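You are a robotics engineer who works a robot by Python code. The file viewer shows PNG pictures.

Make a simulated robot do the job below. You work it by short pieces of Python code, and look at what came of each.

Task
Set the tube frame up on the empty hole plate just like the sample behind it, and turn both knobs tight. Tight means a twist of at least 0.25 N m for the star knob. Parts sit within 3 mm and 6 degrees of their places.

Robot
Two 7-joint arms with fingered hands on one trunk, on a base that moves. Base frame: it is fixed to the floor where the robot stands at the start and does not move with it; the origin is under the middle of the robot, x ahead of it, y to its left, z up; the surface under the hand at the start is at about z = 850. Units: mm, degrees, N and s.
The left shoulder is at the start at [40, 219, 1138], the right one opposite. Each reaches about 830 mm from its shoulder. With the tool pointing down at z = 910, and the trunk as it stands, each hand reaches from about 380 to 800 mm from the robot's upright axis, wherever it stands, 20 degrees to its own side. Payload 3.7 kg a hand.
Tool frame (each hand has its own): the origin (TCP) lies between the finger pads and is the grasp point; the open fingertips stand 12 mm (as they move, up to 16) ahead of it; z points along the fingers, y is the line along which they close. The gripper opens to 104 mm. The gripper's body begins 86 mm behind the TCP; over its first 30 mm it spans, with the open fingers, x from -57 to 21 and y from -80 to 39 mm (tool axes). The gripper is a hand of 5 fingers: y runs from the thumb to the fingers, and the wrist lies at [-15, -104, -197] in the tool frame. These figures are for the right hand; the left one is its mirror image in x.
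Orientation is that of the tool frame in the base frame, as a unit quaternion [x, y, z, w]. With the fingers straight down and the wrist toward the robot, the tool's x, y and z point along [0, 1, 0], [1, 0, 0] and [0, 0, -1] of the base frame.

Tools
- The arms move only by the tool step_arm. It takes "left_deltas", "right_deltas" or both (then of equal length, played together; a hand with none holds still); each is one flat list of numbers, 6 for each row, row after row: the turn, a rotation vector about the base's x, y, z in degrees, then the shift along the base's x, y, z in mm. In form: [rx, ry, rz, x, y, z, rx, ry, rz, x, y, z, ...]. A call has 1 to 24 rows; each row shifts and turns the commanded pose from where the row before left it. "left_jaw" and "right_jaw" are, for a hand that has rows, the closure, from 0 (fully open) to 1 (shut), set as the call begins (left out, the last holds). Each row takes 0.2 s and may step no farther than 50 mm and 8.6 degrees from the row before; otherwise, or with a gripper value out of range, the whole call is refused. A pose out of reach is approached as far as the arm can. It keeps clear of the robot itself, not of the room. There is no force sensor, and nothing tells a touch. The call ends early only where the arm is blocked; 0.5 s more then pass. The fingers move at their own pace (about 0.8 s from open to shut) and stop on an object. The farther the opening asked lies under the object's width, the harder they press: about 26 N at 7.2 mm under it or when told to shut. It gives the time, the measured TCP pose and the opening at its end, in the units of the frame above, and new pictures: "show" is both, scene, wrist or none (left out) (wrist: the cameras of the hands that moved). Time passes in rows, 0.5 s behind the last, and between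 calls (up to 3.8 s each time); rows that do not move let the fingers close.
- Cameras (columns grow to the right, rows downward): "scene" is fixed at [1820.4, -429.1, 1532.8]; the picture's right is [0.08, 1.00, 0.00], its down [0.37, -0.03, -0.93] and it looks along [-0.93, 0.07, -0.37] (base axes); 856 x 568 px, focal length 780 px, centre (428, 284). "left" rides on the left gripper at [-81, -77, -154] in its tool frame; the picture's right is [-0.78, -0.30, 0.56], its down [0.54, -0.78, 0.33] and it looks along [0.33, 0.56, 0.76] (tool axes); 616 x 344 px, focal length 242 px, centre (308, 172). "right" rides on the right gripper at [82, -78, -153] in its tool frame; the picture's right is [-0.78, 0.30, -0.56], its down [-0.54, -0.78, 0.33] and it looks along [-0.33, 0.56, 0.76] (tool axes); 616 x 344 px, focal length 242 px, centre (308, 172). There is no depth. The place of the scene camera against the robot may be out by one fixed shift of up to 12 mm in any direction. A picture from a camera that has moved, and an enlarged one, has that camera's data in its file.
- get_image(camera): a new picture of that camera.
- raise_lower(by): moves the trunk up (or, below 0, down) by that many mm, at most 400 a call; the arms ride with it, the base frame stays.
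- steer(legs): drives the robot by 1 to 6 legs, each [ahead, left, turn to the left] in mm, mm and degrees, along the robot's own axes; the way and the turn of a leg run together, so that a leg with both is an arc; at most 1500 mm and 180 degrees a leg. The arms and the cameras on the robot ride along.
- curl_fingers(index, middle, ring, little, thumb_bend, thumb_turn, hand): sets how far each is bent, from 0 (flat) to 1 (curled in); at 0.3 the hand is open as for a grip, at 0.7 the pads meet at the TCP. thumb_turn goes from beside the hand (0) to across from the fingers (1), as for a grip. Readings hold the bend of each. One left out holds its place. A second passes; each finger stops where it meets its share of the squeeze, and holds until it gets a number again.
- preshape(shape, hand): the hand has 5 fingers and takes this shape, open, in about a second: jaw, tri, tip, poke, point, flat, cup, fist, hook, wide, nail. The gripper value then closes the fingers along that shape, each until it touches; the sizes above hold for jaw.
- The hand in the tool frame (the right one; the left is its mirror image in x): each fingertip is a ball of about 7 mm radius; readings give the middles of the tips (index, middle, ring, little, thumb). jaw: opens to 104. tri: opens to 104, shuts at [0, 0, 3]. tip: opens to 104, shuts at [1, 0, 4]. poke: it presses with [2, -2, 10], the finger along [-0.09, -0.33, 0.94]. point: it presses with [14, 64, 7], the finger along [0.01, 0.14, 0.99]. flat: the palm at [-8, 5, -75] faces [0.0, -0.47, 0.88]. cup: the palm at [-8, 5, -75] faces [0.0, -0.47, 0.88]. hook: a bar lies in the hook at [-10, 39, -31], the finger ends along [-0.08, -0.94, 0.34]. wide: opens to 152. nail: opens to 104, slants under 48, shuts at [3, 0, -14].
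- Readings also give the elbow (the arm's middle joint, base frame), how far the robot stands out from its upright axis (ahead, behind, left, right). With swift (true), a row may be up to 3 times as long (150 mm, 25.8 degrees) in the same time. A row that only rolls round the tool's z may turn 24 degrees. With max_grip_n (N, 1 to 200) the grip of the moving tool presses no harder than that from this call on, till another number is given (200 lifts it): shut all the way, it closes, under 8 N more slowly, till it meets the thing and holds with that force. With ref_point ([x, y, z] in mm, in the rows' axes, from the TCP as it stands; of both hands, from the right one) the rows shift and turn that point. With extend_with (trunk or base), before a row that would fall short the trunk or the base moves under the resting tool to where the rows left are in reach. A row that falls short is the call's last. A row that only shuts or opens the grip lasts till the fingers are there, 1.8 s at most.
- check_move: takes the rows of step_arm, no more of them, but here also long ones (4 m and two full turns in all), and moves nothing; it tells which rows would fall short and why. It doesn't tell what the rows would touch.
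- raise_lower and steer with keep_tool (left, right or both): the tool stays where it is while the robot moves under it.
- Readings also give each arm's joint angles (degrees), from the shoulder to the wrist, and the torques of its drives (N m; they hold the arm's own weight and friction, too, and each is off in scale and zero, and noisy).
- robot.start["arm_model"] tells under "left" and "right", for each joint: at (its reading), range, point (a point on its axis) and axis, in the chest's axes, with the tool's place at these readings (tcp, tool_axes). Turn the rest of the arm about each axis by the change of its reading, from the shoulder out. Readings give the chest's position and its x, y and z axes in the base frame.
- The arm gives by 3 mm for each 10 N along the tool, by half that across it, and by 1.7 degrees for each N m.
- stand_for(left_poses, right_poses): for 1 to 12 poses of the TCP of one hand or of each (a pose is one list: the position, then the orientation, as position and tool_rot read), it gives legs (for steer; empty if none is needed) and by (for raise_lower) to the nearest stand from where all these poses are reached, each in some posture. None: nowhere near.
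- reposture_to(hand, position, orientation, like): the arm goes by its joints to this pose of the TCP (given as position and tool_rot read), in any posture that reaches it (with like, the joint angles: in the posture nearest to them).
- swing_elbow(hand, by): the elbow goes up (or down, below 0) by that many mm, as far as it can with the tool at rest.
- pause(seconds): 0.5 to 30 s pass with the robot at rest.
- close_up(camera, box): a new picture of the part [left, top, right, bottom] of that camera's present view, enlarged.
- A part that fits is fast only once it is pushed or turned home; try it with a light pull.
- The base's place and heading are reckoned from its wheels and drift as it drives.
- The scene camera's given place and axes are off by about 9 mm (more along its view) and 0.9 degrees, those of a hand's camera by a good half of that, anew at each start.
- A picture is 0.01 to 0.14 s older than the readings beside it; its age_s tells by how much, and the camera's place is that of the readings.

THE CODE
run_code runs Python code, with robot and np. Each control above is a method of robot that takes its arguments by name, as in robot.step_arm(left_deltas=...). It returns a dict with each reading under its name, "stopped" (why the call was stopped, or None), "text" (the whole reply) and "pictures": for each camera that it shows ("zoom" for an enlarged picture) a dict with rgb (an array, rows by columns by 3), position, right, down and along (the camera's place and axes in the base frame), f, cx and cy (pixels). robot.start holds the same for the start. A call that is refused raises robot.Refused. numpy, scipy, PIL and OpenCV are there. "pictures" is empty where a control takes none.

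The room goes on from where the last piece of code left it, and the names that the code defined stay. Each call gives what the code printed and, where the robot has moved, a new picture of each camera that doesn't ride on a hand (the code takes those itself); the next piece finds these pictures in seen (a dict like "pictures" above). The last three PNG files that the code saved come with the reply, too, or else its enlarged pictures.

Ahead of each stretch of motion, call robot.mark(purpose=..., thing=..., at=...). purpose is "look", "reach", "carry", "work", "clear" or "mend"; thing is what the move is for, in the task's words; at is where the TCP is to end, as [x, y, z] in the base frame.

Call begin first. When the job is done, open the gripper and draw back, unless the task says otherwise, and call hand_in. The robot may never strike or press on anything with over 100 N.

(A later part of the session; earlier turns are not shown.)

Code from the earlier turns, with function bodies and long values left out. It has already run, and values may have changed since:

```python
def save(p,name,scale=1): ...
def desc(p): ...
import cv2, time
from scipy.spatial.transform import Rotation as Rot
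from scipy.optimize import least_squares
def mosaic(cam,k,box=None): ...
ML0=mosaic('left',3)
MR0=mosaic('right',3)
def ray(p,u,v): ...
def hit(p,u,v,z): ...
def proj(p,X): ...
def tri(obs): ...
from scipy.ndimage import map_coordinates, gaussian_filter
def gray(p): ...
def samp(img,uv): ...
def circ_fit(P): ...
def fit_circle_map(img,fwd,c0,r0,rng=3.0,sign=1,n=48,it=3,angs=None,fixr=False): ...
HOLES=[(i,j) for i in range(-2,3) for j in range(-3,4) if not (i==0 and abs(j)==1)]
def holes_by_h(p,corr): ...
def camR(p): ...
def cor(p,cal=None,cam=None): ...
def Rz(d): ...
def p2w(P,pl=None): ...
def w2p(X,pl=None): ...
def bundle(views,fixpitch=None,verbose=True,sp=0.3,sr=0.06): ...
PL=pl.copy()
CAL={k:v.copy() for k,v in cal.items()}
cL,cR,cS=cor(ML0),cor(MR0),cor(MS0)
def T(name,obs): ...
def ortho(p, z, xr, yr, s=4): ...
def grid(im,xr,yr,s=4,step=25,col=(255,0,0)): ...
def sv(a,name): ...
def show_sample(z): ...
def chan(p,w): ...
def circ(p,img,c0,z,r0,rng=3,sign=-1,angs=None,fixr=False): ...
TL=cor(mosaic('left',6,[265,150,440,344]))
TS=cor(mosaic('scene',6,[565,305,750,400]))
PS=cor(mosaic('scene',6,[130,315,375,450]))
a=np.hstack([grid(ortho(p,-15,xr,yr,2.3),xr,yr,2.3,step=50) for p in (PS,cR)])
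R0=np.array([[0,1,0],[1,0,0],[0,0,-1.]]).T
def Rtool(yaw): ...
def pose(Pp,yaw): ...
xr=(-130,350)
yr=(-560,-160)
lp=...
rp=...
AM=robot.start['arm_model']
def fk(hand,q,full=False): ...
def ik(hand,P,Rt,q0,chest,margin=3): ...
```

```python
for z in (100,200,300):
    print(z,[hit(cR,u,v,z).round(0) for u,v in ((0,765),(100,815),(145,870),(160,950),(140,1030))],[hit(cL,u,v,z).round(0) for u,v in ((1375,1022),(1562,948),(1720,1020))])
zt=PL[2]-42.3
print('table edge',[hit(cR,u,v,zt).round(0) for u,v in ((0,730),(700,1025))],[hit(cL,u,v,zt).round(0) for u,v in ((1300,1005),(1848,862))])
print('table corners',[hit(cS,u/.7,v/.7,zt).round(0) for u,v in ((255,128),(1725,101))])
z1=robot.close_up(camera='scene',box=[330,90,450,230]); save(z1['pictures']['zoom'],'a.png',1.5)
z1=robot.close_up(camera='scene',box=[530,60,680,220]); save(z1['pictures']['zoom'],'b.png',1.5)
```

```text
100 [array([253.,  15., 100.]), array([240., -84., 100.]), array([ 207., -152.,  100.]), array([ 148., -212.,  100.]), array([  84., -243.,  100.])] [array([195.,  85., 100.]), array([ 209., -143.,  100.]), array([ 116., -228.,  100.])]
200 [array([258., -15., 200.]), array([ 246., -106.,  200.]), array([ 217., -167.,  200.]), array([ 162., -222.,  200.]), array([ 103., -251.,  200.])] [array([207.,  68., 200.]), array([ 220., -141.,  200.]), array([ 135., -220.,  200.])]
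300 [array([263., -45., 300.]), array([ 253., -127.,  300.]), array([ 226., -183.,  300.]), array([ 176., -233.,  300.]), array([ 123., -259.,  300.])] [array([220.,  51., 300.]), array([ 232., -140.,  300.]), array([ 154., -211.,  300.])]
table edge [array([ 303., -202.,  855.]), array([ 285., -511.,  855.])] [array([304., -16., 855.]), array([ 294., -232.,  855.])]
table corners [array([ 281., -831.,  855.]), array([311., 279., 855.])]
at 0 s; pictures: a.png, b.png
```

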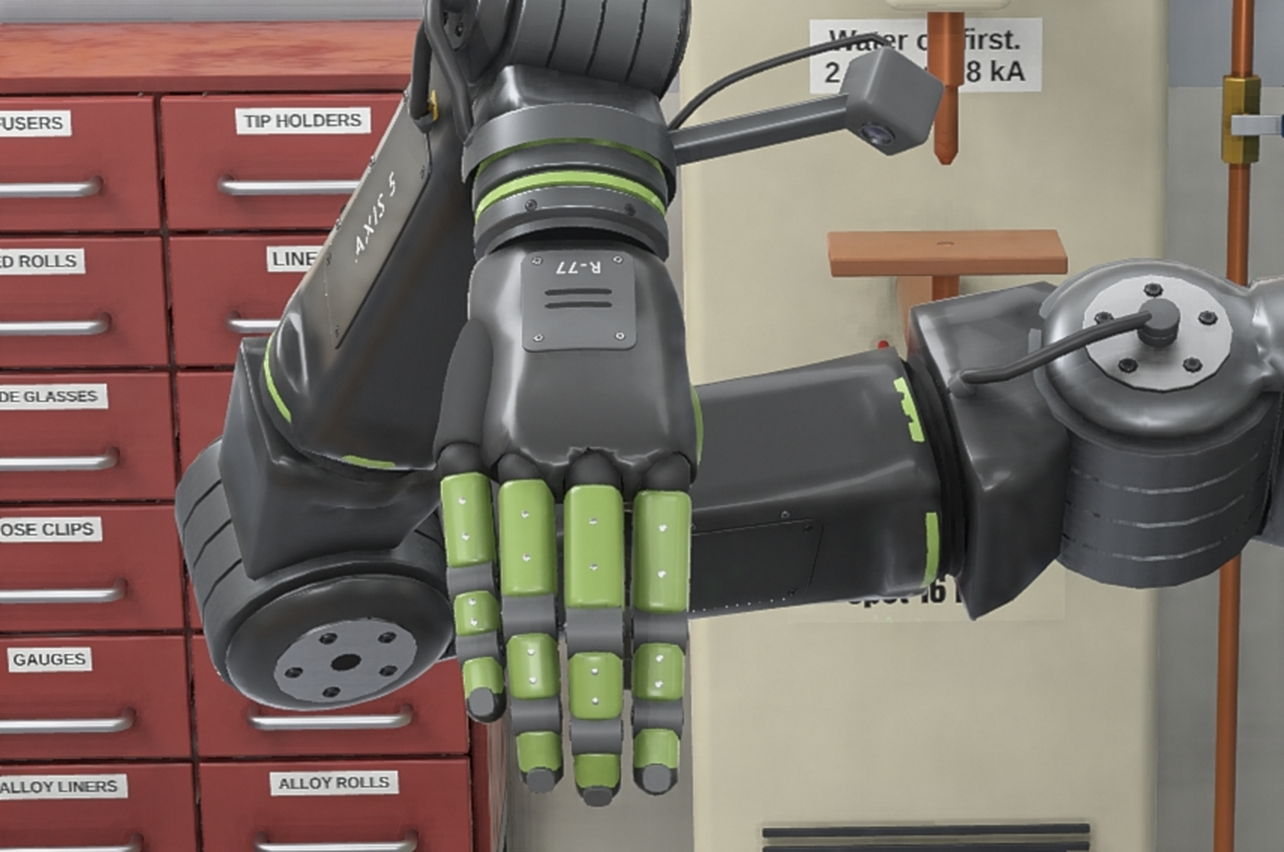

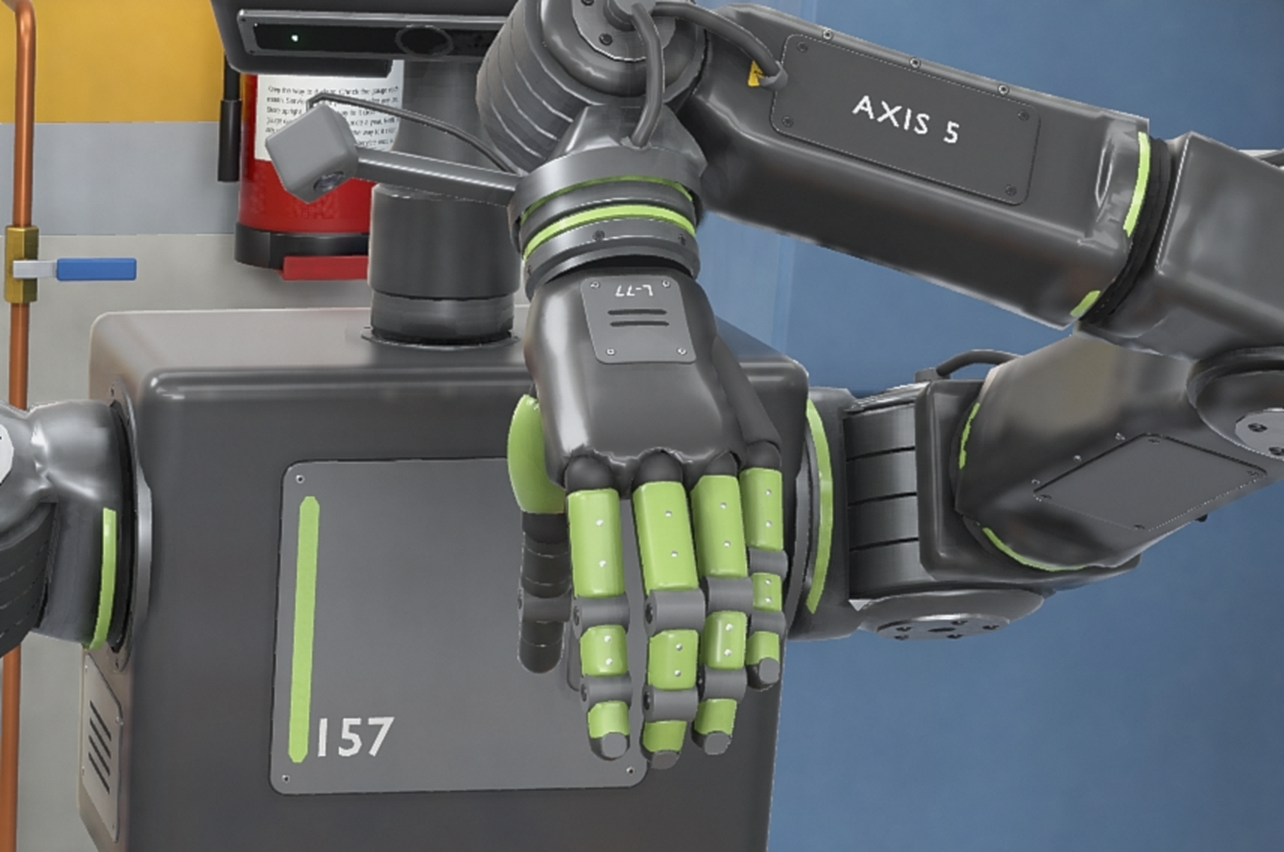

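```python
robot.mark(purpose='reach',thing='orange pads',at=[420,-362,1160])
S=robot.steer(legs=[[-8,-320,0]]); print(S['text'])
S=robot.preshape(shape='tri',hand='left'); print(S['text'])
```

```text
time_s: 2.9
left_position: [419.6, -361.1, 1159.9]
left_tool_rot: [0.704, 0.71, 0.001, -0.002]
left_finger_gap: 103.4
left_shape: jaw
left_bend: [0.3, 0.3, 0.3, 0.3, 0.3, 0.97]
left_fingertips: [[-6.4, 58.0, 3.8], [11.1, 58.6, 3.7], [27.9, 59.6, -0.1], [43.3, 56.9, -19.8], [0.4, -58.3, 1.6]]
left_joint angles: [113.0, 9.7, -72.4, 97.8, 77.9, -106.5, 84.2]
left_joint torques: [12.3, 2.37, 6.59, -3.0, -0.58, -0.21, -0.03]
left_elbow: [322.1, -66.7, 1268.2]
right_position: [388.7, -739.3, 1125.7]
right_tool_rot: [0.706, 0.709, 0.0, -0.002]
right_finger_gap: 103.5
right_shape: jaw
right_bend: [0.3, 0.3, 0.3, 0.3, 0.3, 0.97]
right_fingertips: [[6.1, 58.0, 3.5], [-11.4, 58.3, 4.1], [-28.1, 58.6, -0.3], [-43.1, 57.4, -19.3], [-0.1, -59.2, 1.8]]
right_joint angles: [52.8, 77.1, -6.2, 112.0, 82.0, -103.8, 23.5]
right_joint torques: [11.44, 6.52, 3.12, -0.26, -0.27, 0.6, -0.02]
right_elbow: [109.0, -848.4, 1111.7]
trunk travel left (down, up): [-375.0, 96.0]
robot x, y, heading: [-6.5, -320.6, 0.3]
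stands out: [501.0, 360.0, 310.0, 601.0]
chest position: [-2.7, -324.8, 1137.0]
chest axes: [[1.0, 0.006, -0.0012], [-0.006, 1.0, 0.003], [0.0012, -0.0029, 1.0]]
time_s: 3.8
left_position: [421.6, -360.1, 1160.8]
left_tool_rot: [0.704, 0.71, 0.0, -0.002]
left_finger_gap: 102.0
left_shape: tri
left_bend: [0.31, 0.3, 0.94, 0.91, 0.3, 0.97]
left_fingertips: [[-8.9, 57.7, 2.8], [9.0, 59.1, 3.7], [25.0, -6.8, -53.4], [37.4, -9.7, -54.0], [0.4, -58.3, 1.6]]
left_joint angles: [113.0, 9.8, -72.4, 97.8, 78.0, -106.5, 84.2]
left_joint torques: [12.59, 1.93, 6.52, -2.53, -0.62, -0.25, 0.02]
left_elbow: [322.1, -66.7, 1268.2]
right_position: [388.8, -738.1, 1126.2]
right_tool_rot: [0.706, 0.709, 0.0, -0.002]
right_finger_gap: 103.5
right_shape: jaw
right_bend: [0.3, 0.3, 0.3, 0.3, 0.3, 0.97]
right_fingertips: [[6.1, 58.0, 3.5], [-11.4, 58.3, 4.1], [-28.1, 58.6, -0.3], [-43.1, 57.4, -19.3], [-0.1, -59.2, 1.8]]
right_joint angles: [53.0, 77.0, -6.3, 112.0, 81.9, -103.9, 23.5]
right_joint torques: [10.83, 6.69, 3.27, -0.52, -0.21, 0.69, -0.05]
right_elbow: [109.0, -848.4, 1111.7]
trunk travel left (down, up): [-375.0, 96.0]
robot x, y, heading: [-6.5, -320.6, 0.3]
stands out: [501.0, 360.0, 311.0, 600.0]
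chest position: [-3.4, -323.6, 1136.5]
chest axes: [[1.0, 0.0061, -0.0014], [-0.006, 1.0, 0.002], [0.0014, -0.002, 1.0]]
at 4 s; pictures: scene
```

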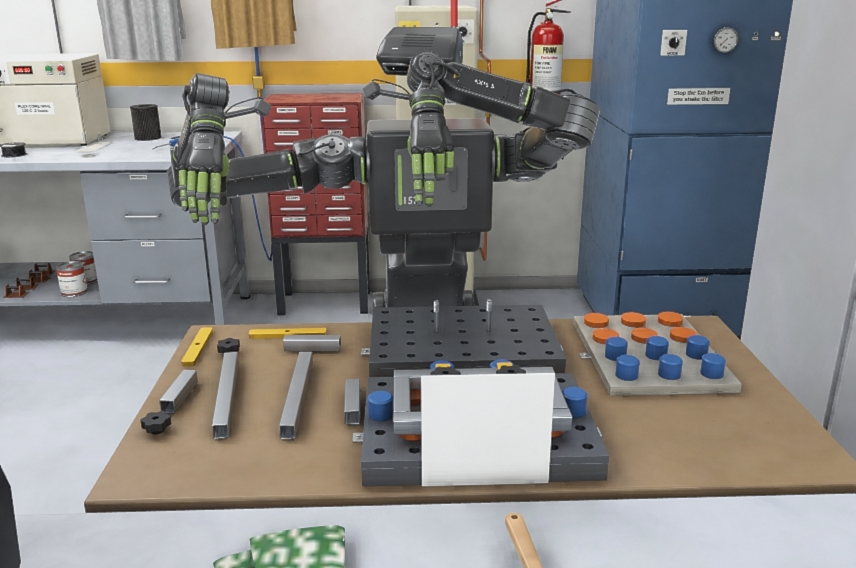

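```python
ML1=mosaic('left',3); MR1=mosaic('right',3)
save(ML1,'a.png'); save(MR1,'b.png')
print(desc(ML1)); print(desc(MR1))
z1=robot.close_up(camera='scene',box=[380,110,480,215]); save(z1['pictures']['zoom'],'c.png',1)
```

```text
{'position': array([ 345.3, -442. , 1314.4]), 'right': array([-0.29, -0.78, -0.56]), 'down': array([-0.78,  0.53, -0.33]), 'along': array([ 0.55,  0.34, -0.76]), 'f': 725.0999999999999, 'cx': 924.0, 'cy': 516.0, 'age_s': 0.045, 'rgb': (1032, 1848, 3), 'cam': 'left', 'tcp': array([nan, nan, nan]), 'q': array([nan, nan, nan, nan])}
{'position': array([ 310.2, -657. , 1279.8]), 'right': array([ 0.3 , -0.77,  0.56]), 'down': array([-0.77, -0.54, -0.33]), 'along': array([ 0.56, -0.33, -0.76]), 'f': 725.0999999999999, 'cx': 924.0, 'cy': 516.0, 'age_s': 0.026, 'rgb': (1032, 1848, 3), 'cam': 'right', 'tcp': array([nan, nan, nan]), 'q': array([nan, nan, nan, nan])}
at 4 s; pictures: a.png, b.png, c.png
```

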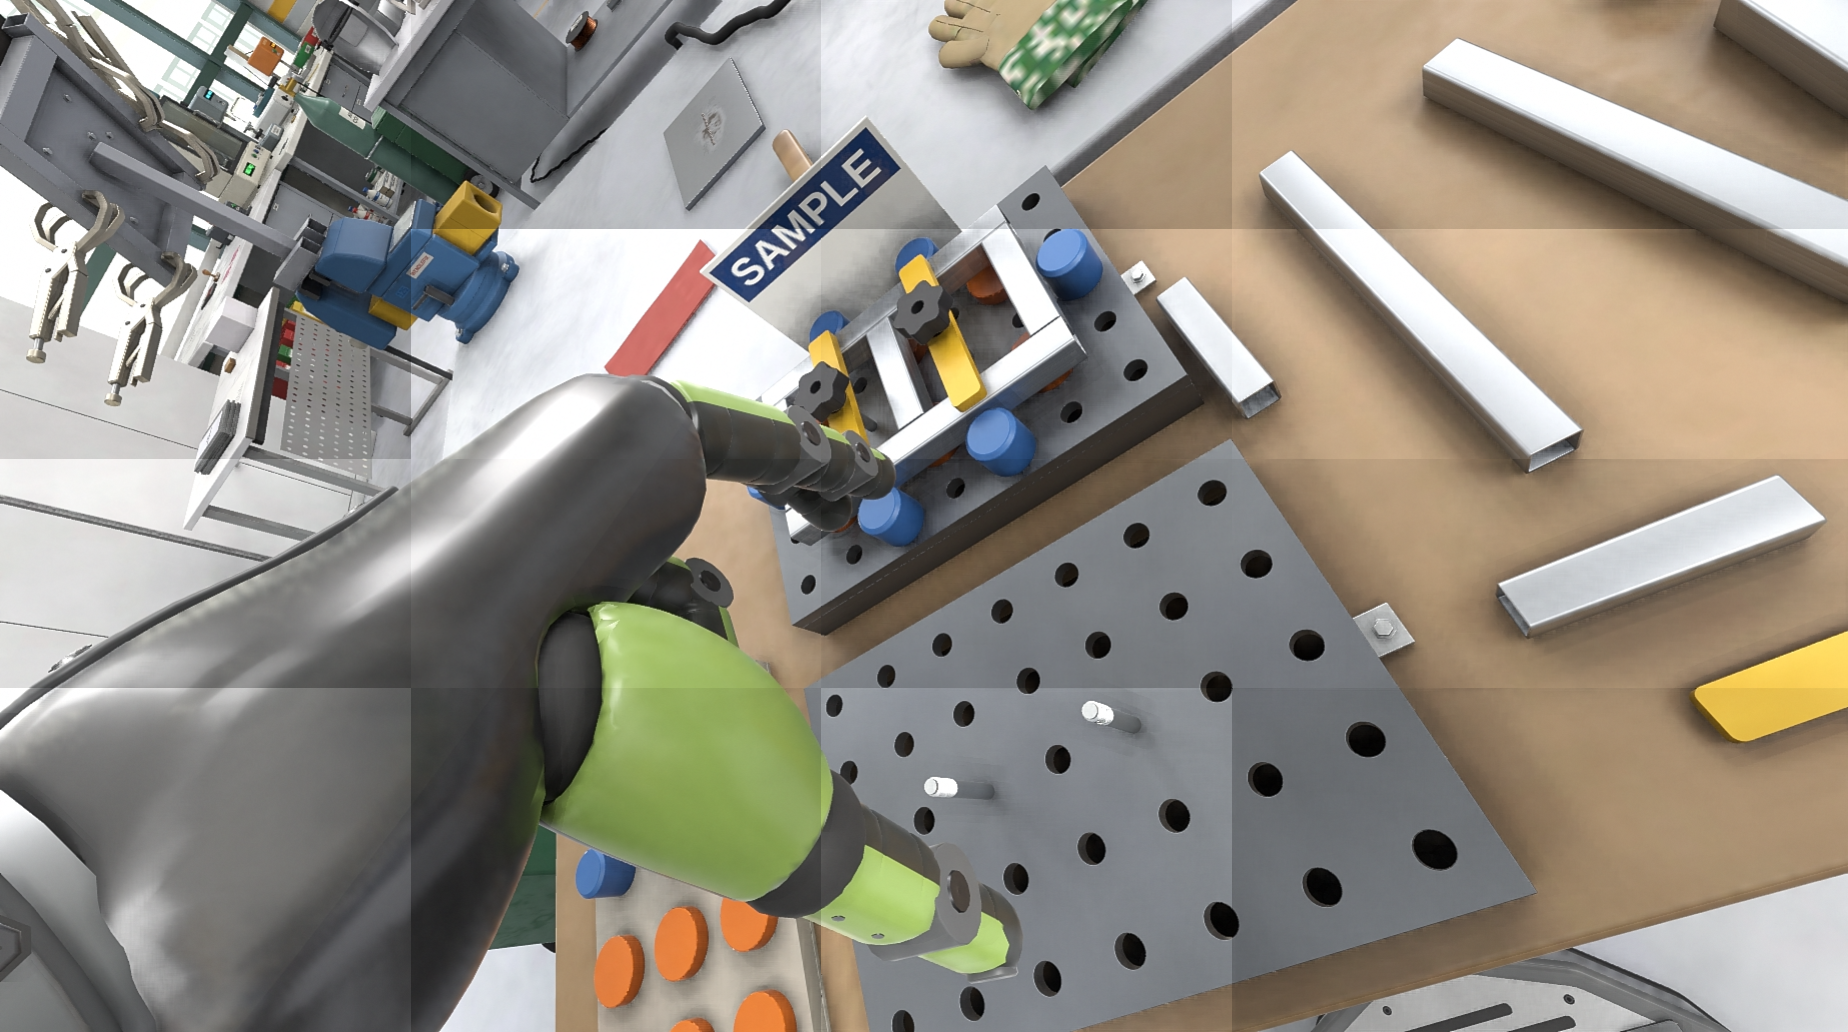

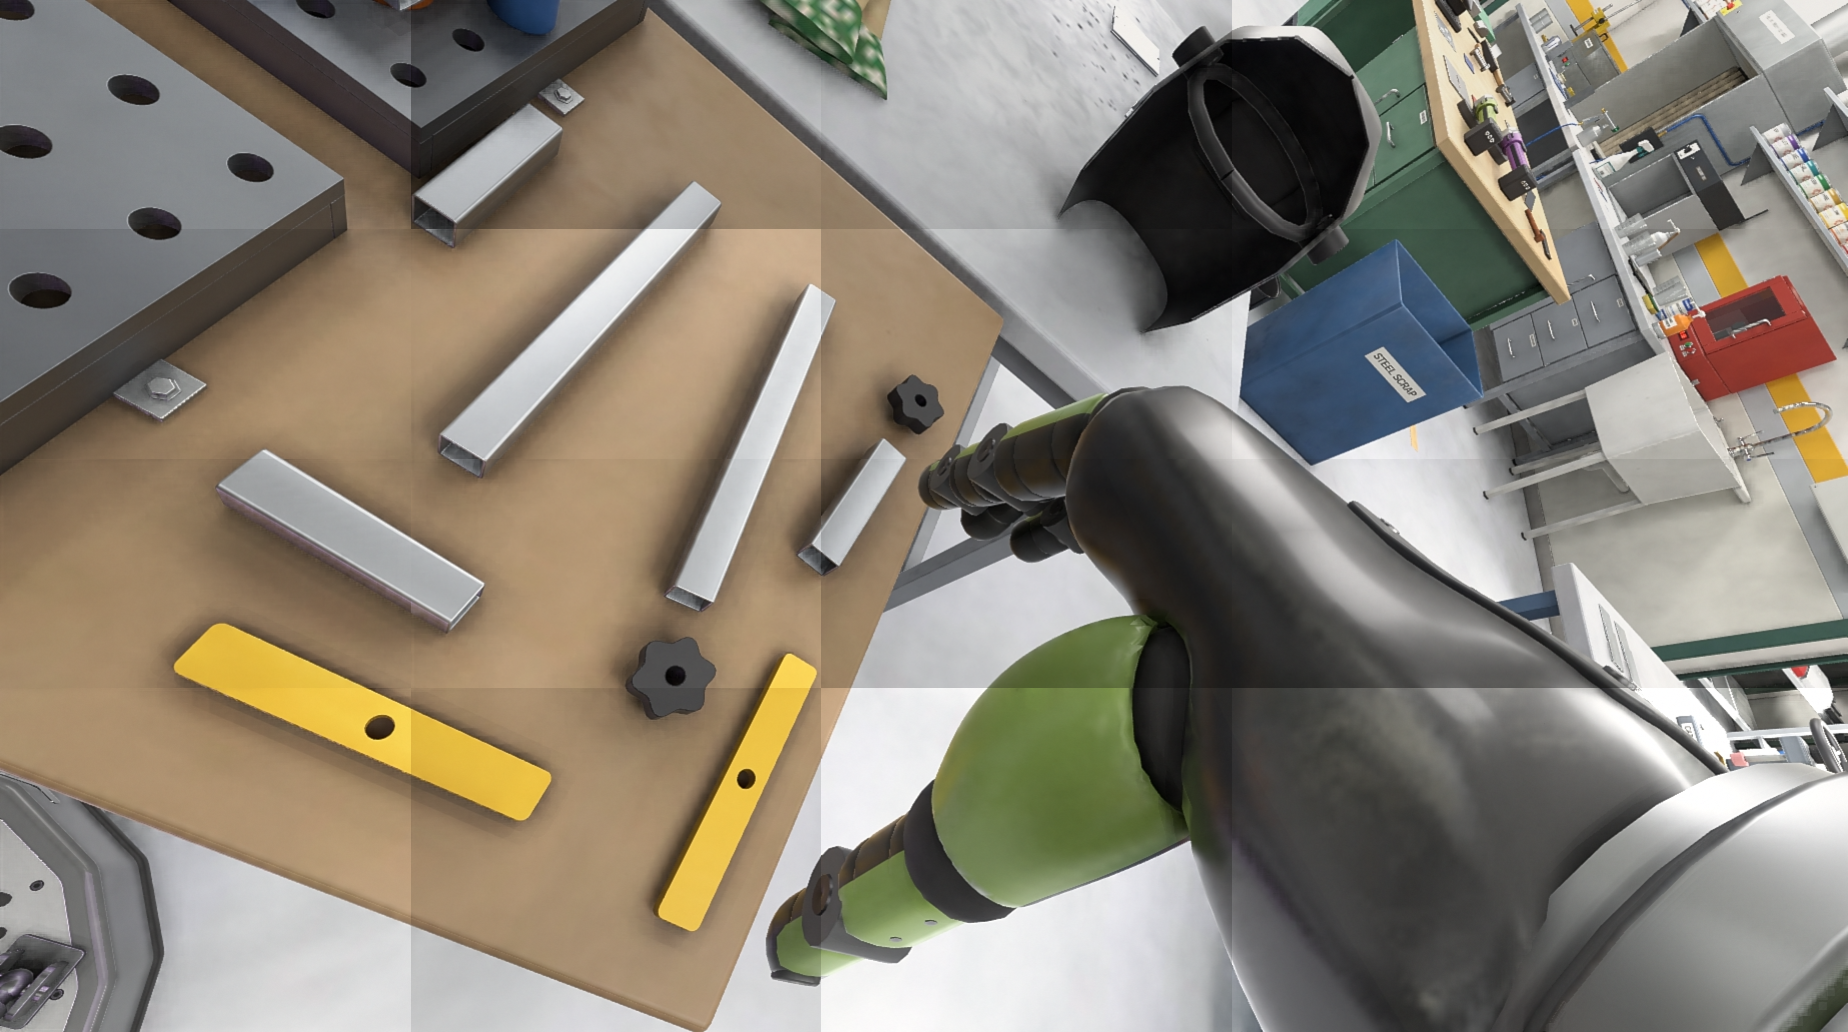

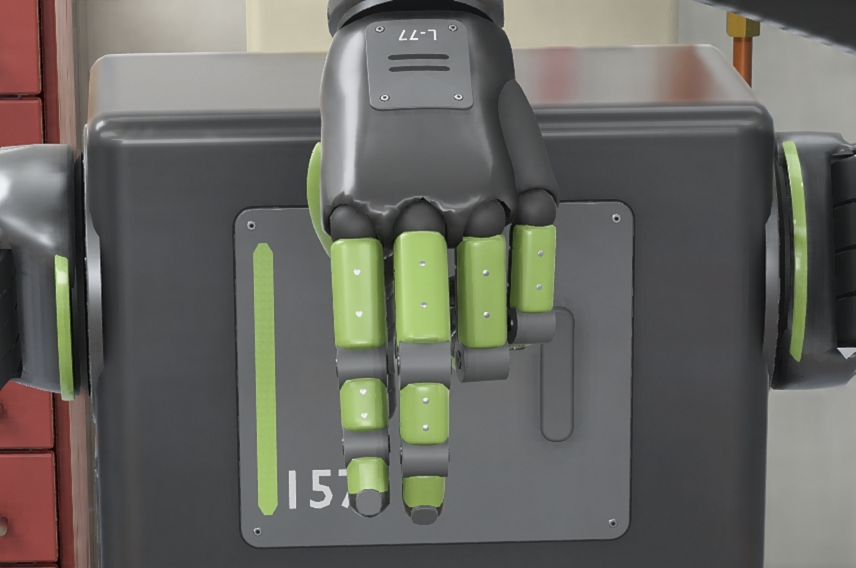

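```python
def toplate(p,pl=None):
    pl=PL if pl is None else pl
    q=dict(p); R=Rz(pl[3]).T
    q['position']=R@(p['position']-pl[:3])
    for k in ('right','down','along'): q[k]=R@p[k]
    return q
def nudge(q,x):
    R=camR(q); r=dict(q); r['position']=q['position']+x[:3]
    r['right'],r['down'],r['along']=(Rot.from_rotvec(np.radians(x[3:6])).as_matrix()@R).T
    return r
SX=305.2
FREE=[(50.*i,50.*j) for i,j in HOLES]
SHOLES=[(SX+50.*i,50.*j) for i,j in ((-2,-3),(-2,-2),(-2,0),(-2,2),(-2,3),(-1,3),(-1,-3))]
def find_holes(q,pts,rng):
    g=gray(q); out=[]
    fwd=lambda P: proj(q,np.c_[P,np.zeros(len(P))])
    for c in pts:
        if (np.array([*c,0])-q['position'])@q['along']<30: continue
        r=fit_circle_map(g,fwd,c,8.05,rng,n=36)
        if r is None: continue
        if r[3]>0.75 and abs(r[1]-8.05)<0.45 and r[4]>0.25: out.append((np.array([*c,0.]),fwd(r[0][None])[0],r))
    return out
def coarse_shift(q,pts,R=12):
    g=gray(q); H,W=g.shape
    a=np.linspace(0,2*np.pi,12,endpoint=False); D=np.c_[np.cos(a),np.sin(a)]
    P=np.array(pts); best=None
    for dx in np.arange(-R,R+.1,1.0):
        for dy in np.arange(-R,R+.1,1.0):
            C=P+[dx,dy]
            def s(r):
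                X=(C[:,None]+D*r); X=np.concatenate([X,np.zeros(X.shape[:2]+(1,))],-1); uv=proj(q,X)
                ok=((uv[...,0]>0)&(uv[...,0]<W)&(uv[...,1]>0)&(uv[...,1]<H)&((X-q['position'])@q['along']>30)).all(1)
                return np.log(samp(g,uv)+10),ok
            (i,o1),(o,o2)=s(6.5),s(9.6)
            sc=np.clip(o-i,-0.3,0.7).mean(1)[o1&o2].sum()
            if best is None or sc>best[0]: best=(sc,dx,dy)
    return best
def pnp(p,pts=None,coarse=12,verbose=True):
    pts=pts or (FREE+SHOLES)
    q0=toplate(cor(p)); gray(q0); q=q0
    if coarse:
        b=coarse_shift(q,pts,coarse); q=nudge(q,np.array([-b[1],-b[2],0,0,0,0]))
    for rng in (3.5,2.0):
        hs=find_holes(q,pts,rng)
        if len(hs)<3: print('few holes',len(hs)); return q0
        P=np.array([h[0] for h in hs]); uv=np.array([h[1] for h in hs]); k=p['f']/725
        s=least_squares(lambda x:np.r_[((proj(nudge(q0,x),P)-uv)/(0.25*k)).ravel(),x[:3]/6,x[3:]/0.5],np.zeros(6),loss='soft_l1',f_scale=2)
        q=nudge(q0,s.x)
    sd=np.sqrt(np.diag(np.linalg.inv(s.jac.T@s.jac)))
    if verbose: print('pnp',p['cam'],len(hs),'holes; corr',s.x,'sd',sd,'rms',np.sqrt(np.mean(s.fun[:-6]**2)).round(2))
    q['raw']={k:p[k] for k in ('position','right','down','along','cam')}; q['nh']=len(hs); q['sd']=sd
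    return q
PL0=PL.copy()
qL0=pnp(ML0,coarse=0); qR0=pnp(MR0,coarse=0)
qL1=pnp(ML1); qR1=pnp(MR1)
qS=toplate(cS); print(qS['position'])
SCN={k:qS[k] for k in ('position','right','down','along')}
def scn(p):
    q=dict(p); q.update(SCN); q['cam']='scene'; return q
```

```text
pnp left 26 holes; corr [-0.65 -0.44 -0.13  0.06 -0.09  0.01] sd [0.3  0.28 0.2  0.04 0.04 0.01] rms 0.32
pnp right 36 holes; corr [ 0.02  0.07  0.05 -0.01 -0.   -0.01] sd [0.19 0.21 0.13 0.03 0.03 0.01] rms 0.28
pnp left 34 holes; corr [-4.38  2.71  0.42 -0.07 -0.06 -0.09] sd [0.28 0.28 0.2  0.04 0.04 0.01] rms 0.34
pnp right 6 holes; corr [-2.64  2.1   0.05  0.02 -0.02 -0.03] sd [0.94 1.12 1.59 0.19 0.13 0.08] rms 0.14
[1361.36 -111.61  624.4 ]
at 4 s; pictures: none, as the robot has not moved
```

```python
def tcp_of(S,h): return np.array(S[h+'_position']),Rot.from_quat(S[h+'_tool_rot']).as_matrix()
def mount(S,h,p):
    P,R=tcp_of(S,h); return R.T@(p['position']-P), R.T@camR(p)
MT={'left':mount(robot.start,'left',ML0),'right':mount(robot.start,'right',MR0)}
print(MT); print(mount(S,'left',ML1),mount(S,'right',MR1))
def toolcam(p,h=None,cal=None):
    h=h or p['cam']; q=dict(p); q['position']=MT[h][0]; q['right'],q['down'],q['along']=MT[h][1].T
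    return cor(q,cal,h)
def ball(q,C,r,n=60):
    d=C-q['position']; L=np.linalg.norm(d); d=d/L
    e1=np.cross(d,[0.3,0.2,1]); e1/=np.linalg.norm(e1); e2=np.cross(d,e1)
    a=np.linspace(0,2*np.pi,n); rr=r*np.sqrt(1-(r/L)**2)
    return C-d*r*r/L+rr*(np.cos(a)[:,None]*e1+np.sin(a)[:,None]*e2)
def draw(im,q,X,col=(255,0,0),closed=False,th=1):
    uv=proj(q,X)-0.5
    cv2.polylines(im,[np.round(uv*16).astype(np.int32)],closed,col,th,cv2.LINE_AA,4)
def zoom(cam,box):
    z=robot.close_up(camera=cam,box=[float(b) for b in box])['pictures']['zoom']; z['cam']=cam; return z
ims=[]
for h,boxes in (('left',([230,125,340,187],[270,280,380,342])),('right',([280,130,390,192],[225,280,335,342]))):
    row=[]
    for b in boxes:
        z=zoom(h,b); im=np.ascontiguousarray(z['rgb']).copy()
        for t in S[h+'_fingertips']:
            q=toolcam(z); draw(im,q,ball(q,np.array(t),7))
            q=toolcam(z,cal={h:np.zeros(6)}); draw(im,q,ball(q,np.array(t),7),(0,255,255))
        row.append(im)
    ims.append(np.hstack(row))
sv(np.vstack(ims),'a.png')
```

```text
{'left': (array([ -80.4 ,  -78.05, -154.58]), array([[-0.78,  0.54,  0.33],
       [-0.3 , -0.78,  0.56],
       [ 0.56,  0.33,  0.76]])), 'right': (array([  81.4,  -77.6, -152.9]), array([[-0.78, -0.53, -0.33],
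       [ 0.3 , -0.78,  0.56],
       [-0.56,  0.33,  0.76]]))}
(array([ -80.81,  -77.42, -153.61]), array([[-0.78,  0.54,  0.33],
       [-0.3 , -0.78,  0.56],
       [ 0.56,  0.33,  0.76]])) (array([  81.87,  -78.69, -153.15]), array([[-0.77, -0.54, -0.34],
       [ 0.3 , -0.78,  0.56],
       [-0.56,  0.33,  0.76]]))
at 4 s; pictures: a.png
```

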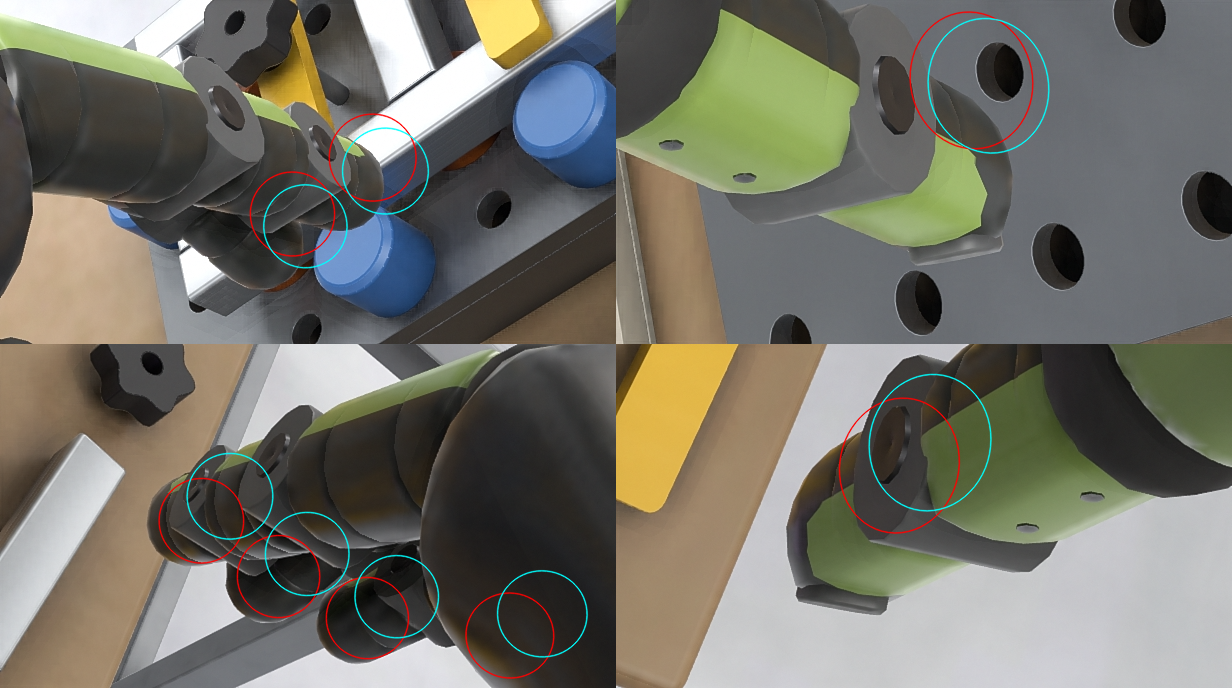

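```python
# plate pose for this stand, from the left view
def plate_from(q):
    c=cor(q['raw']); Rw=camR(c)@camR(q).T
    yaw=np.degrees(np.arctan2(Rw[1,0]-Rw[0,1],Rw[0,0]+Rw[1,1]))
    return np.r_[c['position']-Rz(yaw)@q['position'],yaw,50]
print(PL0,plate_from(qL1),plate_from(qR1))
PL=plate_from(qL1)
ims=[]
for h,b in (('left',[380,150,480,216]),('right',[150,165,250,231])):
    z=scn(zoom('scene',b)); im=np.ascontiguousarray(z['rgb']).copy()
    P,R=tcp_of(S,h)
    for t in S[h+'_fingertips']:
        draw(im,z,ball(z,w2p(P+R@np.array(t)),7))
    ims.append(im)
sv(np.hstack(ims),'a.png')
im=np.ascontiguousarray(ML1['rgb']).copy(); q=toolcam(ML1)
for t in S['left_fingertips']: draw(im,q,ball(q,np.array(t),7))
draw(im,q,ball(q,np.array([0,0,0.]),2),(0,255,0))
sv(im[300:,500:1300],'b.png')
```

```text
[ 441.41 -279.21  897.57   -1.56   50.  ] [ 445.46 -281.87  897.15   -1.47   50.  ] [ 443.81 -281.31  897.53   -1.53   50.  ]
at 4 s; pictures: a.png, b.png
```

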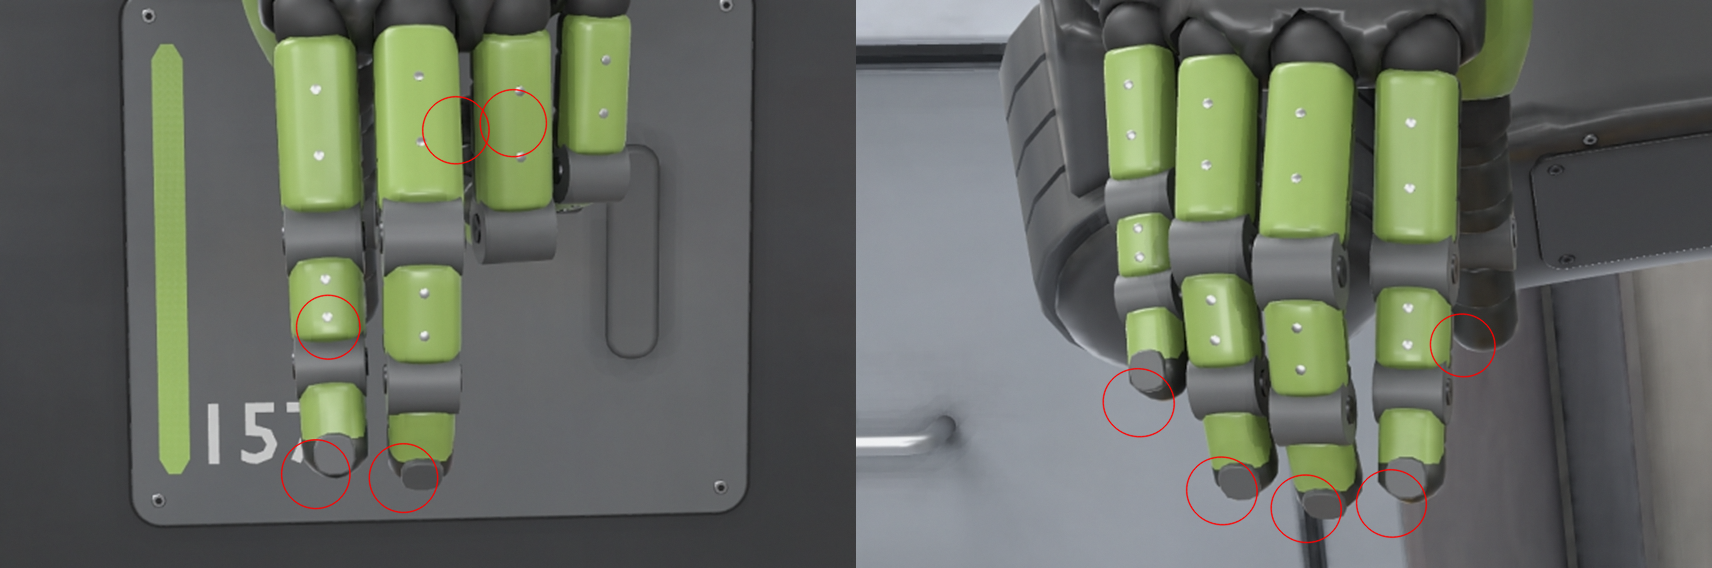

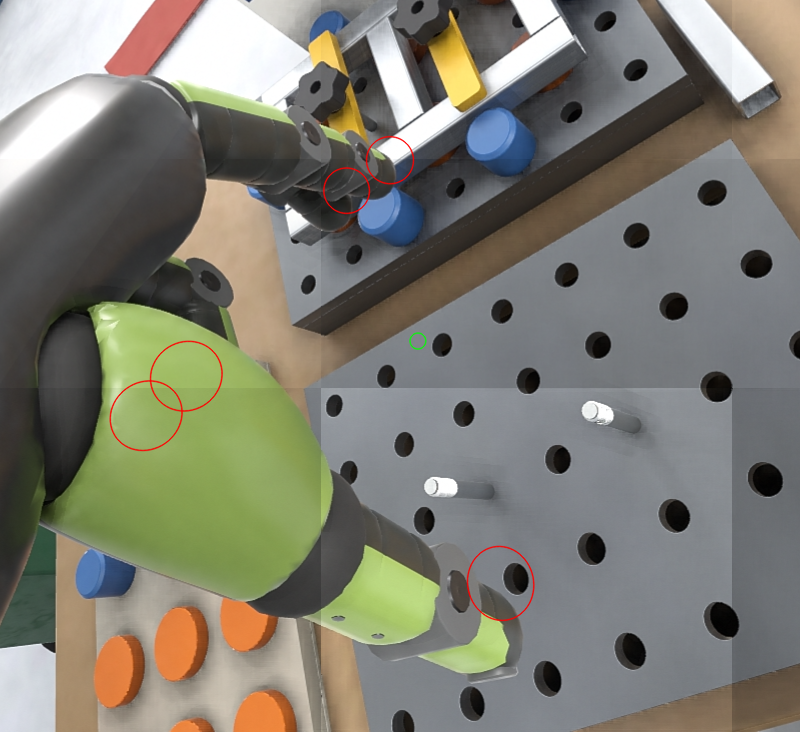

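```python
def like(q,z):
    r=dict(z)
    for k in ('position','right','down','along'): r[k]=q[k]
    return r
zs_r=scn(zoom('scene',[150,165,250,231])); zs_l=scn(zoom('scene',[380,150,480,216]))
zr_i=like(qR1,zoom('right',[280,130,390,192])); zr_t=like(qR1,zoom('right',[225,280,335,342]))
zl_i=like(qL1,zoom('left',[230,125,340,187]))
def trip(h,name,obs,k):
    X,e=tri(obs); q=obs[1][0]
    Xc=camR(q).T@(X-q['position'])
    Xt=MT[h][0]+MT[h][1]@Xc
    print(h,name,'tool (nominal mount)',Xt,'reported',S[h+'_fingertips'][k],'diff',Xt-S[h+'_fingertips'][k],e)
trip('right','index',[(zs_r,1411-856,468),(zr_i,188,522-344+0)],0)
trip('right','middle',[(zs_r,1326-856,485),(zr_i,268,582-344)],1)
trip('right','ring',[(zs_r,1243-856,465),(zr_i,360,622-344)],2)
trip('right','thumb',[(zs_r,1485-856,319),(zr_t,847-616,545-344)],4)
trip('left','index',[(zs_l,333,444),(zl_i,341,187)],0)
trip('left','middle',[(zs_l,421,456),(zl_i,262,247)],1)
ims=[]
for q,b in ((qL1,[345,70,405,110]),(qR1,[235,88,295,128])):
    z=scn(zoom('scene',b)); im=np.ascontiguousarray(z['rgb']).copy()
    draw(im,z,ball(z,q['position'],2)); ims.append(im)
sv(np.hstack(ims),'a.png')
```

```text
right index tool (nominal mount) [11.05 48.83  3.72] reported [6.1, 58.0, 3.5] diff [ 4.95 -9.17  0.22] [0.34, 0.34]
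right middle tool (nominal mount) [-6.94 50.21  6.38] reported [-11.4, 58.3, 4.1] diff [ 4.46 -8.09  2.28] [0.21, 0.21]
right ring tool (nominal mount) [-23.3   50.78   1.55] reported [-28.1, 58.6, -0.3] diff [ 4.8  -7.82  1.85] [0.18, 0.18]
right thumb tool (nominal mount) [  4.34 -71.66   3.99] reported [-0.1, -59.2, 1.8] diff [  4.44 -12.46   2.19] [0.13, 0.13]
left index tool (nominal mount) [-4.99 52.38 -6.62] reported [-8.9, 57.7, 2.8] diff [ 3.91 -5.32 -9.42] [0.06, 0.06]
left middle tool (nominal mount) [13.22 54.16 -4.17] reported [9.0, 59.1, 3.7] diff [ 4.22 -4.94 -7.87] [0.23, 0.23]
at 4 s; pictures: a.png
```

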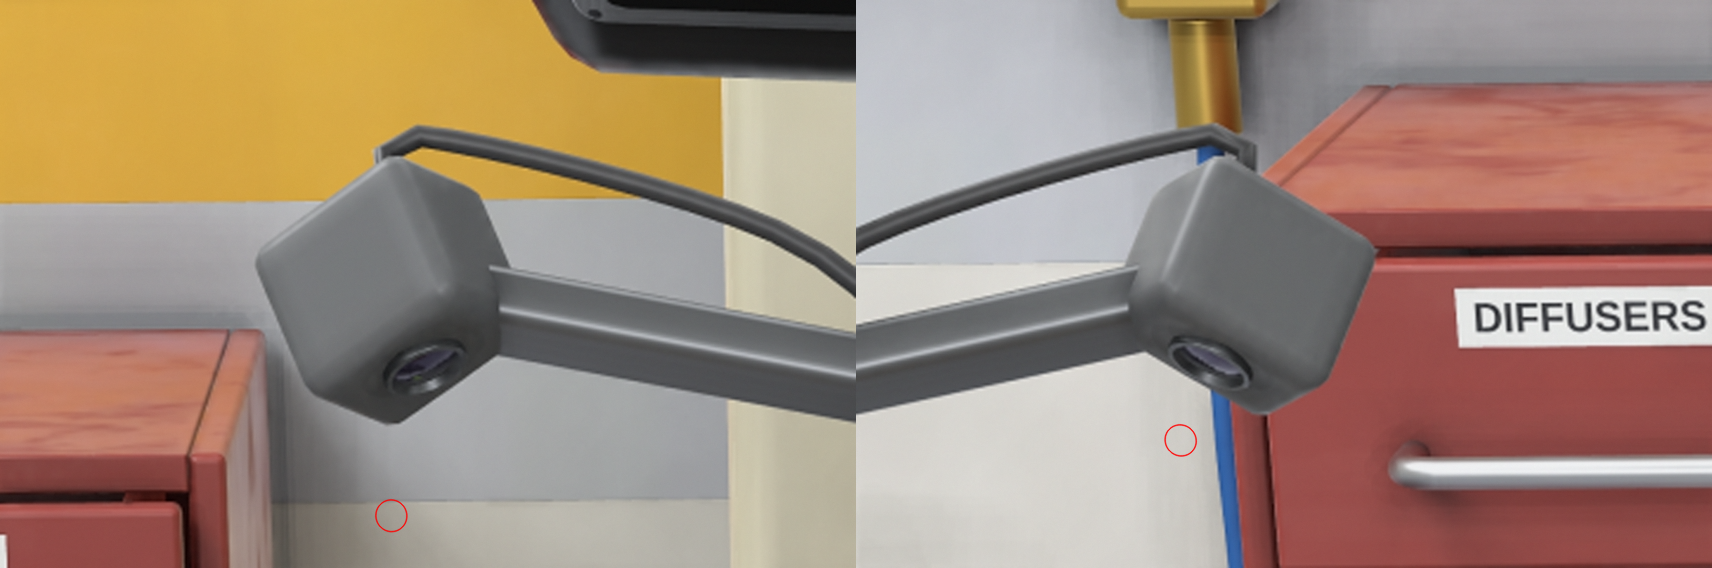

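```python
# cleaner nominal mounts: average of readings
def avgm(ms):
    return np.mean([m[0] for m in ms],0), Rot.from_matrix(np.array([m[1] for m in ms])).mean().as_matrix()
MT={'left':avgm([mount(robot.start,'left',ML0),mount(S,'left',ML1)]),'right':avgm([mount(robot.start,'right',MR0),mount(S,'right',MR1)])}
print(MT)
def fitmount(h,items):
    Rc=MT[h][1]@Rot.from_rotvec(np.radians(CAL[h][3:])).as_matrix(); out=[]
    for obs,k in items:
        X,e=tri(obs); q=obs[1][0]; Xc=camR(q).T@(X-q['position'])
        out.append(np.array(S[h+'_fingertips'][k])-Rc@Xc)
    print(h,np.array(out)); return np.array(out)
a=fitmount('right',[([(zs_r,1411-856,468),(zr_i,188,178)],0),([(zs_r,1326-856,485),(zr_i,268,238)],1),([(zs_r,1243-856,465),(zr_i,360,278)],2),([(zs_r,1485-856,319),(zr_t,231,201)],4)])
CAL['right'][:3]=MT['right'][1].T@((a[:3].mean(0)*0.6+a[3]*0.4)-MT['right'][0])
a=fitmount('left',[([(zs_l,333,444),(zl_i,341,187)],0),([(zs_l,421,456),(zl_i,262,247)],1)])
CAL['left'][:3]=MT['left'][1].T@(a.mean(0)+[0,1.5,0]-MT['left'][0])
print(CAL)
print(plate_from(qL0),plate_from(qR0),plate_from(qL1),plate_from(qR1))
ims=[]
for h,boxes in (('left',([230,125,340,187],[270,280,380,342])),('right',([280,130,390,192],[225,280,335,342]))):
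    row=[]
    for b in boxes:
        z=zoom(h,b); im=np.ascontiguousarray(z['rgb']).copy()
        for t in S[h+'_fingertips']:
            q=toolcam(z); draw(im,q,ball(q,np.array(t),7))
        row.append(im)
    ims.append(np.hstack(row))
sv(np.vstack(ims),'a.png')
```

```text
{'left': (array([ -80.61,  -77.74, -154.09]), array([[-0.78,  0.54,  0.33],
       [-0.3 , -0.78,  0.56],
       [ 0.56,  0.33,  0.76]])), 'right': (array([  81.63,  -78.14, -153.02]), array([[-0.78, -0.54, -0.33],
       [ 0.3 , -0.78,  0.56],
       [-0.56,  0.33,  0.76]]))}
right [[  77.57  -68.29 -152.72]
 [  78.07  -69.29 -154.73]
 [  77.72  -69.45 -154.25]
 [  77.41  -64.97 -154.87]]
left [[ -85.26  -73.06 -144.38]
 [ -85.58  -73.4  -145.84]]
{'left': array([ 6.95, -4.25,  8.58,  0.02, -0.33,  0.03]), 'right': array([ 7.  , -6.62,  6.35, -0.17,  0.19,  0.27]), 'scene': array([-0.41,  2.26, 23.7 ,  0.48, -0.88, -0.1 ])}
[ 449.13 -283.13  893.2    -1.58   50.  ] [ 448.95 -283.66  893.07   -1.55   50.  ] [ 452.58 -286.12  892.62   -1.47   50.  ] [ 451.41 -285.68  893.06   -1.53   50.  ]
at 4 s; pictures: a.png
```

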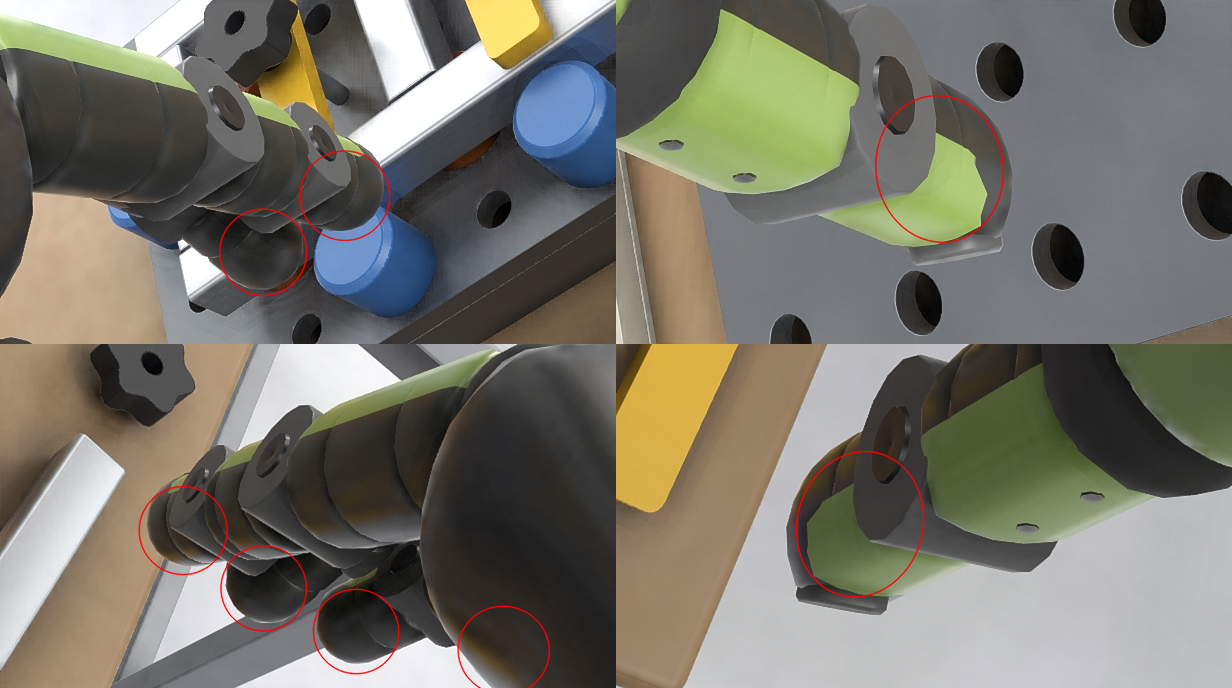

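```python
PL=np.array([452.3,-286.0,892.9,-1.49,50])
def camtool(h):
    return MT[h][0]+MT[h][1]@CAL[h][:3], MT[h][1]@Rot.from_rotvec(np.radians(CAL[h][3:])).as_matrix()
def tool_from(q,h=None):
    c,Rc=camtool(h or q['cam']); R=camR(q)@Rc.T
    return q['position']-R@c,R
def cur(h):
    P,R=tcp_of(S,h); return w2p(P),Rz(PL[3]).T@R
def ypr(R):
    """yaw and tilt rotvec of a tool orientation in the plate frame"""
    M=R@R0.T; yaw=np.degrees(np.arctan2(M[1,0]-M[0,1],M[0,0]+M[1,1]))
    return np.r_[yaw,np.degrees(Rot.from_matrix(M@Rz(-yaw)).as_rotvec()[:2])]
CMD={'left':(np.r_[cur('left')[0]],cur('left')[1]),'right':(np.r_[cur('right')[0]],cur('right')[1])}
def asR(y): return Rtool(y) if np.isscalar(y) else y
def rows_for(start,wps):
    """wps: (P, yaw or R, max step[, max turn]) in the plate frame, or 'wait'"""
    P,R=start; rows=[]; B=Rz(PL[3])
    for w in wps:
        if isinstance(w,str): rows.append([0.]*6); continue
        P1=np.asarray(w[0],float); R1=R if w[1] is None else asR(w[1]); st=w[2]; mt=w[3] if len(w)>3 else 8.3
        rv=np.degrees(Rot.from_matrix(R1@R.T).as_rotvec())
        n=max(1,int(np.ceil(max(np.linalg.norm(P1-P)/st,np.linalg.norm(rv)/mt)-1e-6)))
        rows+= [[*(B@rv/n),*(B@(P1-P)/n)]]*n
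        P,R=P1,R1
    return rows,(P,R)
def flat(rows): return [round(float(v),3) for r in rows for v in r]
def report(h):
    P,R=cur(h)
    print(h,'t',S['time_s'],'at',P,ypr(R),'cmd',CMD[h][0],ypr(CMD[h][1]),'gap',S[h+'_finger_gap'],'stopped',S['stopped'])
    print('   q',S[h+'_joint angles'],'tq',S[h+'_joint torques'],'chest z',S['chest position'][2])
    print('   tips',S[h+'_fingertips'])
def chk(h,wps,start=None):
    rows,end=rows_for(start or CMD[h],wps)
    r=robot.check_move(**{h+'_deltas':flat(rows[:24])}); print(len(rows),'rows:',r['text']); return r
def go(h,wps,jaw=None,start=None,quiet=False,**kw):
    global S
    rows,end=rows_for(start or CMD[h],wps)
    assert len(rows)<=24,len(rows)
    a={h+'_deltas':flat(rows)}
    if jaw is not None: a[h+'_jaw']=float(jaw)
    S=robot.step_arm(**a,**kw); CMD[h]=end
    if S['stopped']: print('STOPPED',S['text'])
    if not quiet: report(h)
    return S
def mark(purpose,thing,P): robot.mark(purpose=purpose,thing=thing,at=[round(float(v),1) for v in p2w(P)])
print(CMD['left'][0],ypr(CMD['left'][1]),tool_from(qL1)[0],ypr(tool_from(qL1)[1]))
wps=[((-55,110,190),0,48),((-75,245,95),0,48),((-79.1,279,50),0,30),((-79.1,279,25),0,15)]
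chk('left',wps)
```

```text
[-28.76 -74.87 267.9 ] [1.98 0.16 0.17] [-28.63 -75.1  267.66] [2.01 0.07 0.09]
13 rows: every row is in reach
left fingertips at the last pose, as now bent (base frame): [[436.0, -15.0, 915.0], [438.0, 3.0, 914.0], [372.0, 21.0, 971.0], [370.0, 32.0, 973.0], [319.0, -3.0, 916.0]]
at 4 s; pictures: scene
```

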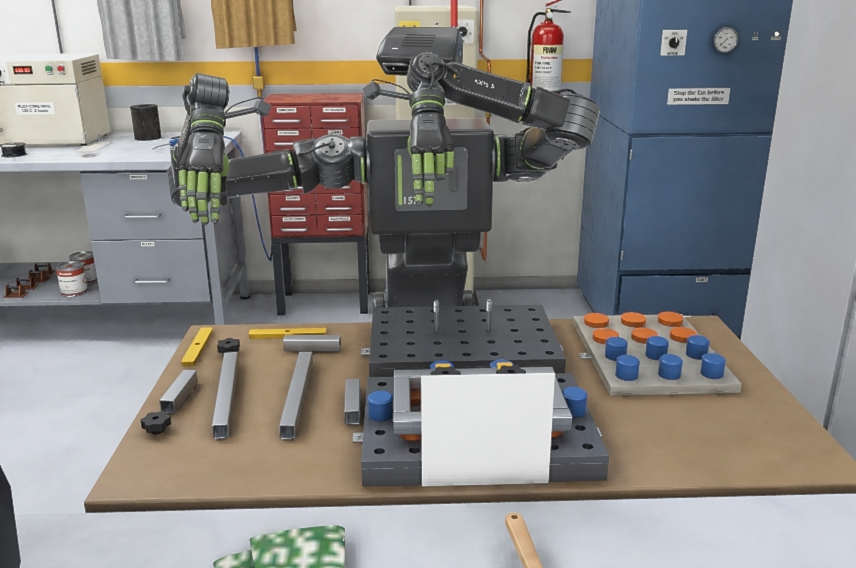

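```python
mark('reach','orange pad 1',(-79.1,279,25))
go('left',wps,jaw=0.42)
M=mosaic('left',2); save(M,'a.png')
q=pnp(M,coarse=5); P,R=tool_from(q); print('tool by holes',P,ypr(R))
z=scn(zoom('scene',[550,255,660,345])); im=np.ascontiguousarray(z['rgb']).copy()
for t in S['left_fingertips']: draw(im,z,ball(z,P+R@np.array(t),7))
sv(im,'b.png')
```

```text
left t 7.4 at [-80.27 282.51  26.1 ] [-0.13  0.   -0.32] cmd [-79.1 279.   25. ] [0. 0. 0.] gap 59.7 stopped None
   q [84.0, 88.7, -88.3, 135.9, 57.7, -62.1, 53.4] tq [5.25, 1.68, 6.92, -0.66, -0.29, 0.08, -0.05] chest z 1135.6
   tips [[-8.8, 36.1, 3.4], [9.1, 37.0, 3.8], [25.4, -7.4, -54.8], [35.7, -9.6, -62.1], [-0.4, -37.6, 2.8]]
pnp left 7 holes; corr [ 2.74  0.84  0.08 -0.03  0.06 -0.07] sd [0.15 0.28 0.35 0.1  0.06 0.02] rms 0.2
tool by holes [-78.57 280.6   27.25] [-0.02 -0.12 -0.24]
at 7 s; pictures: scene, a.png, b.png
```

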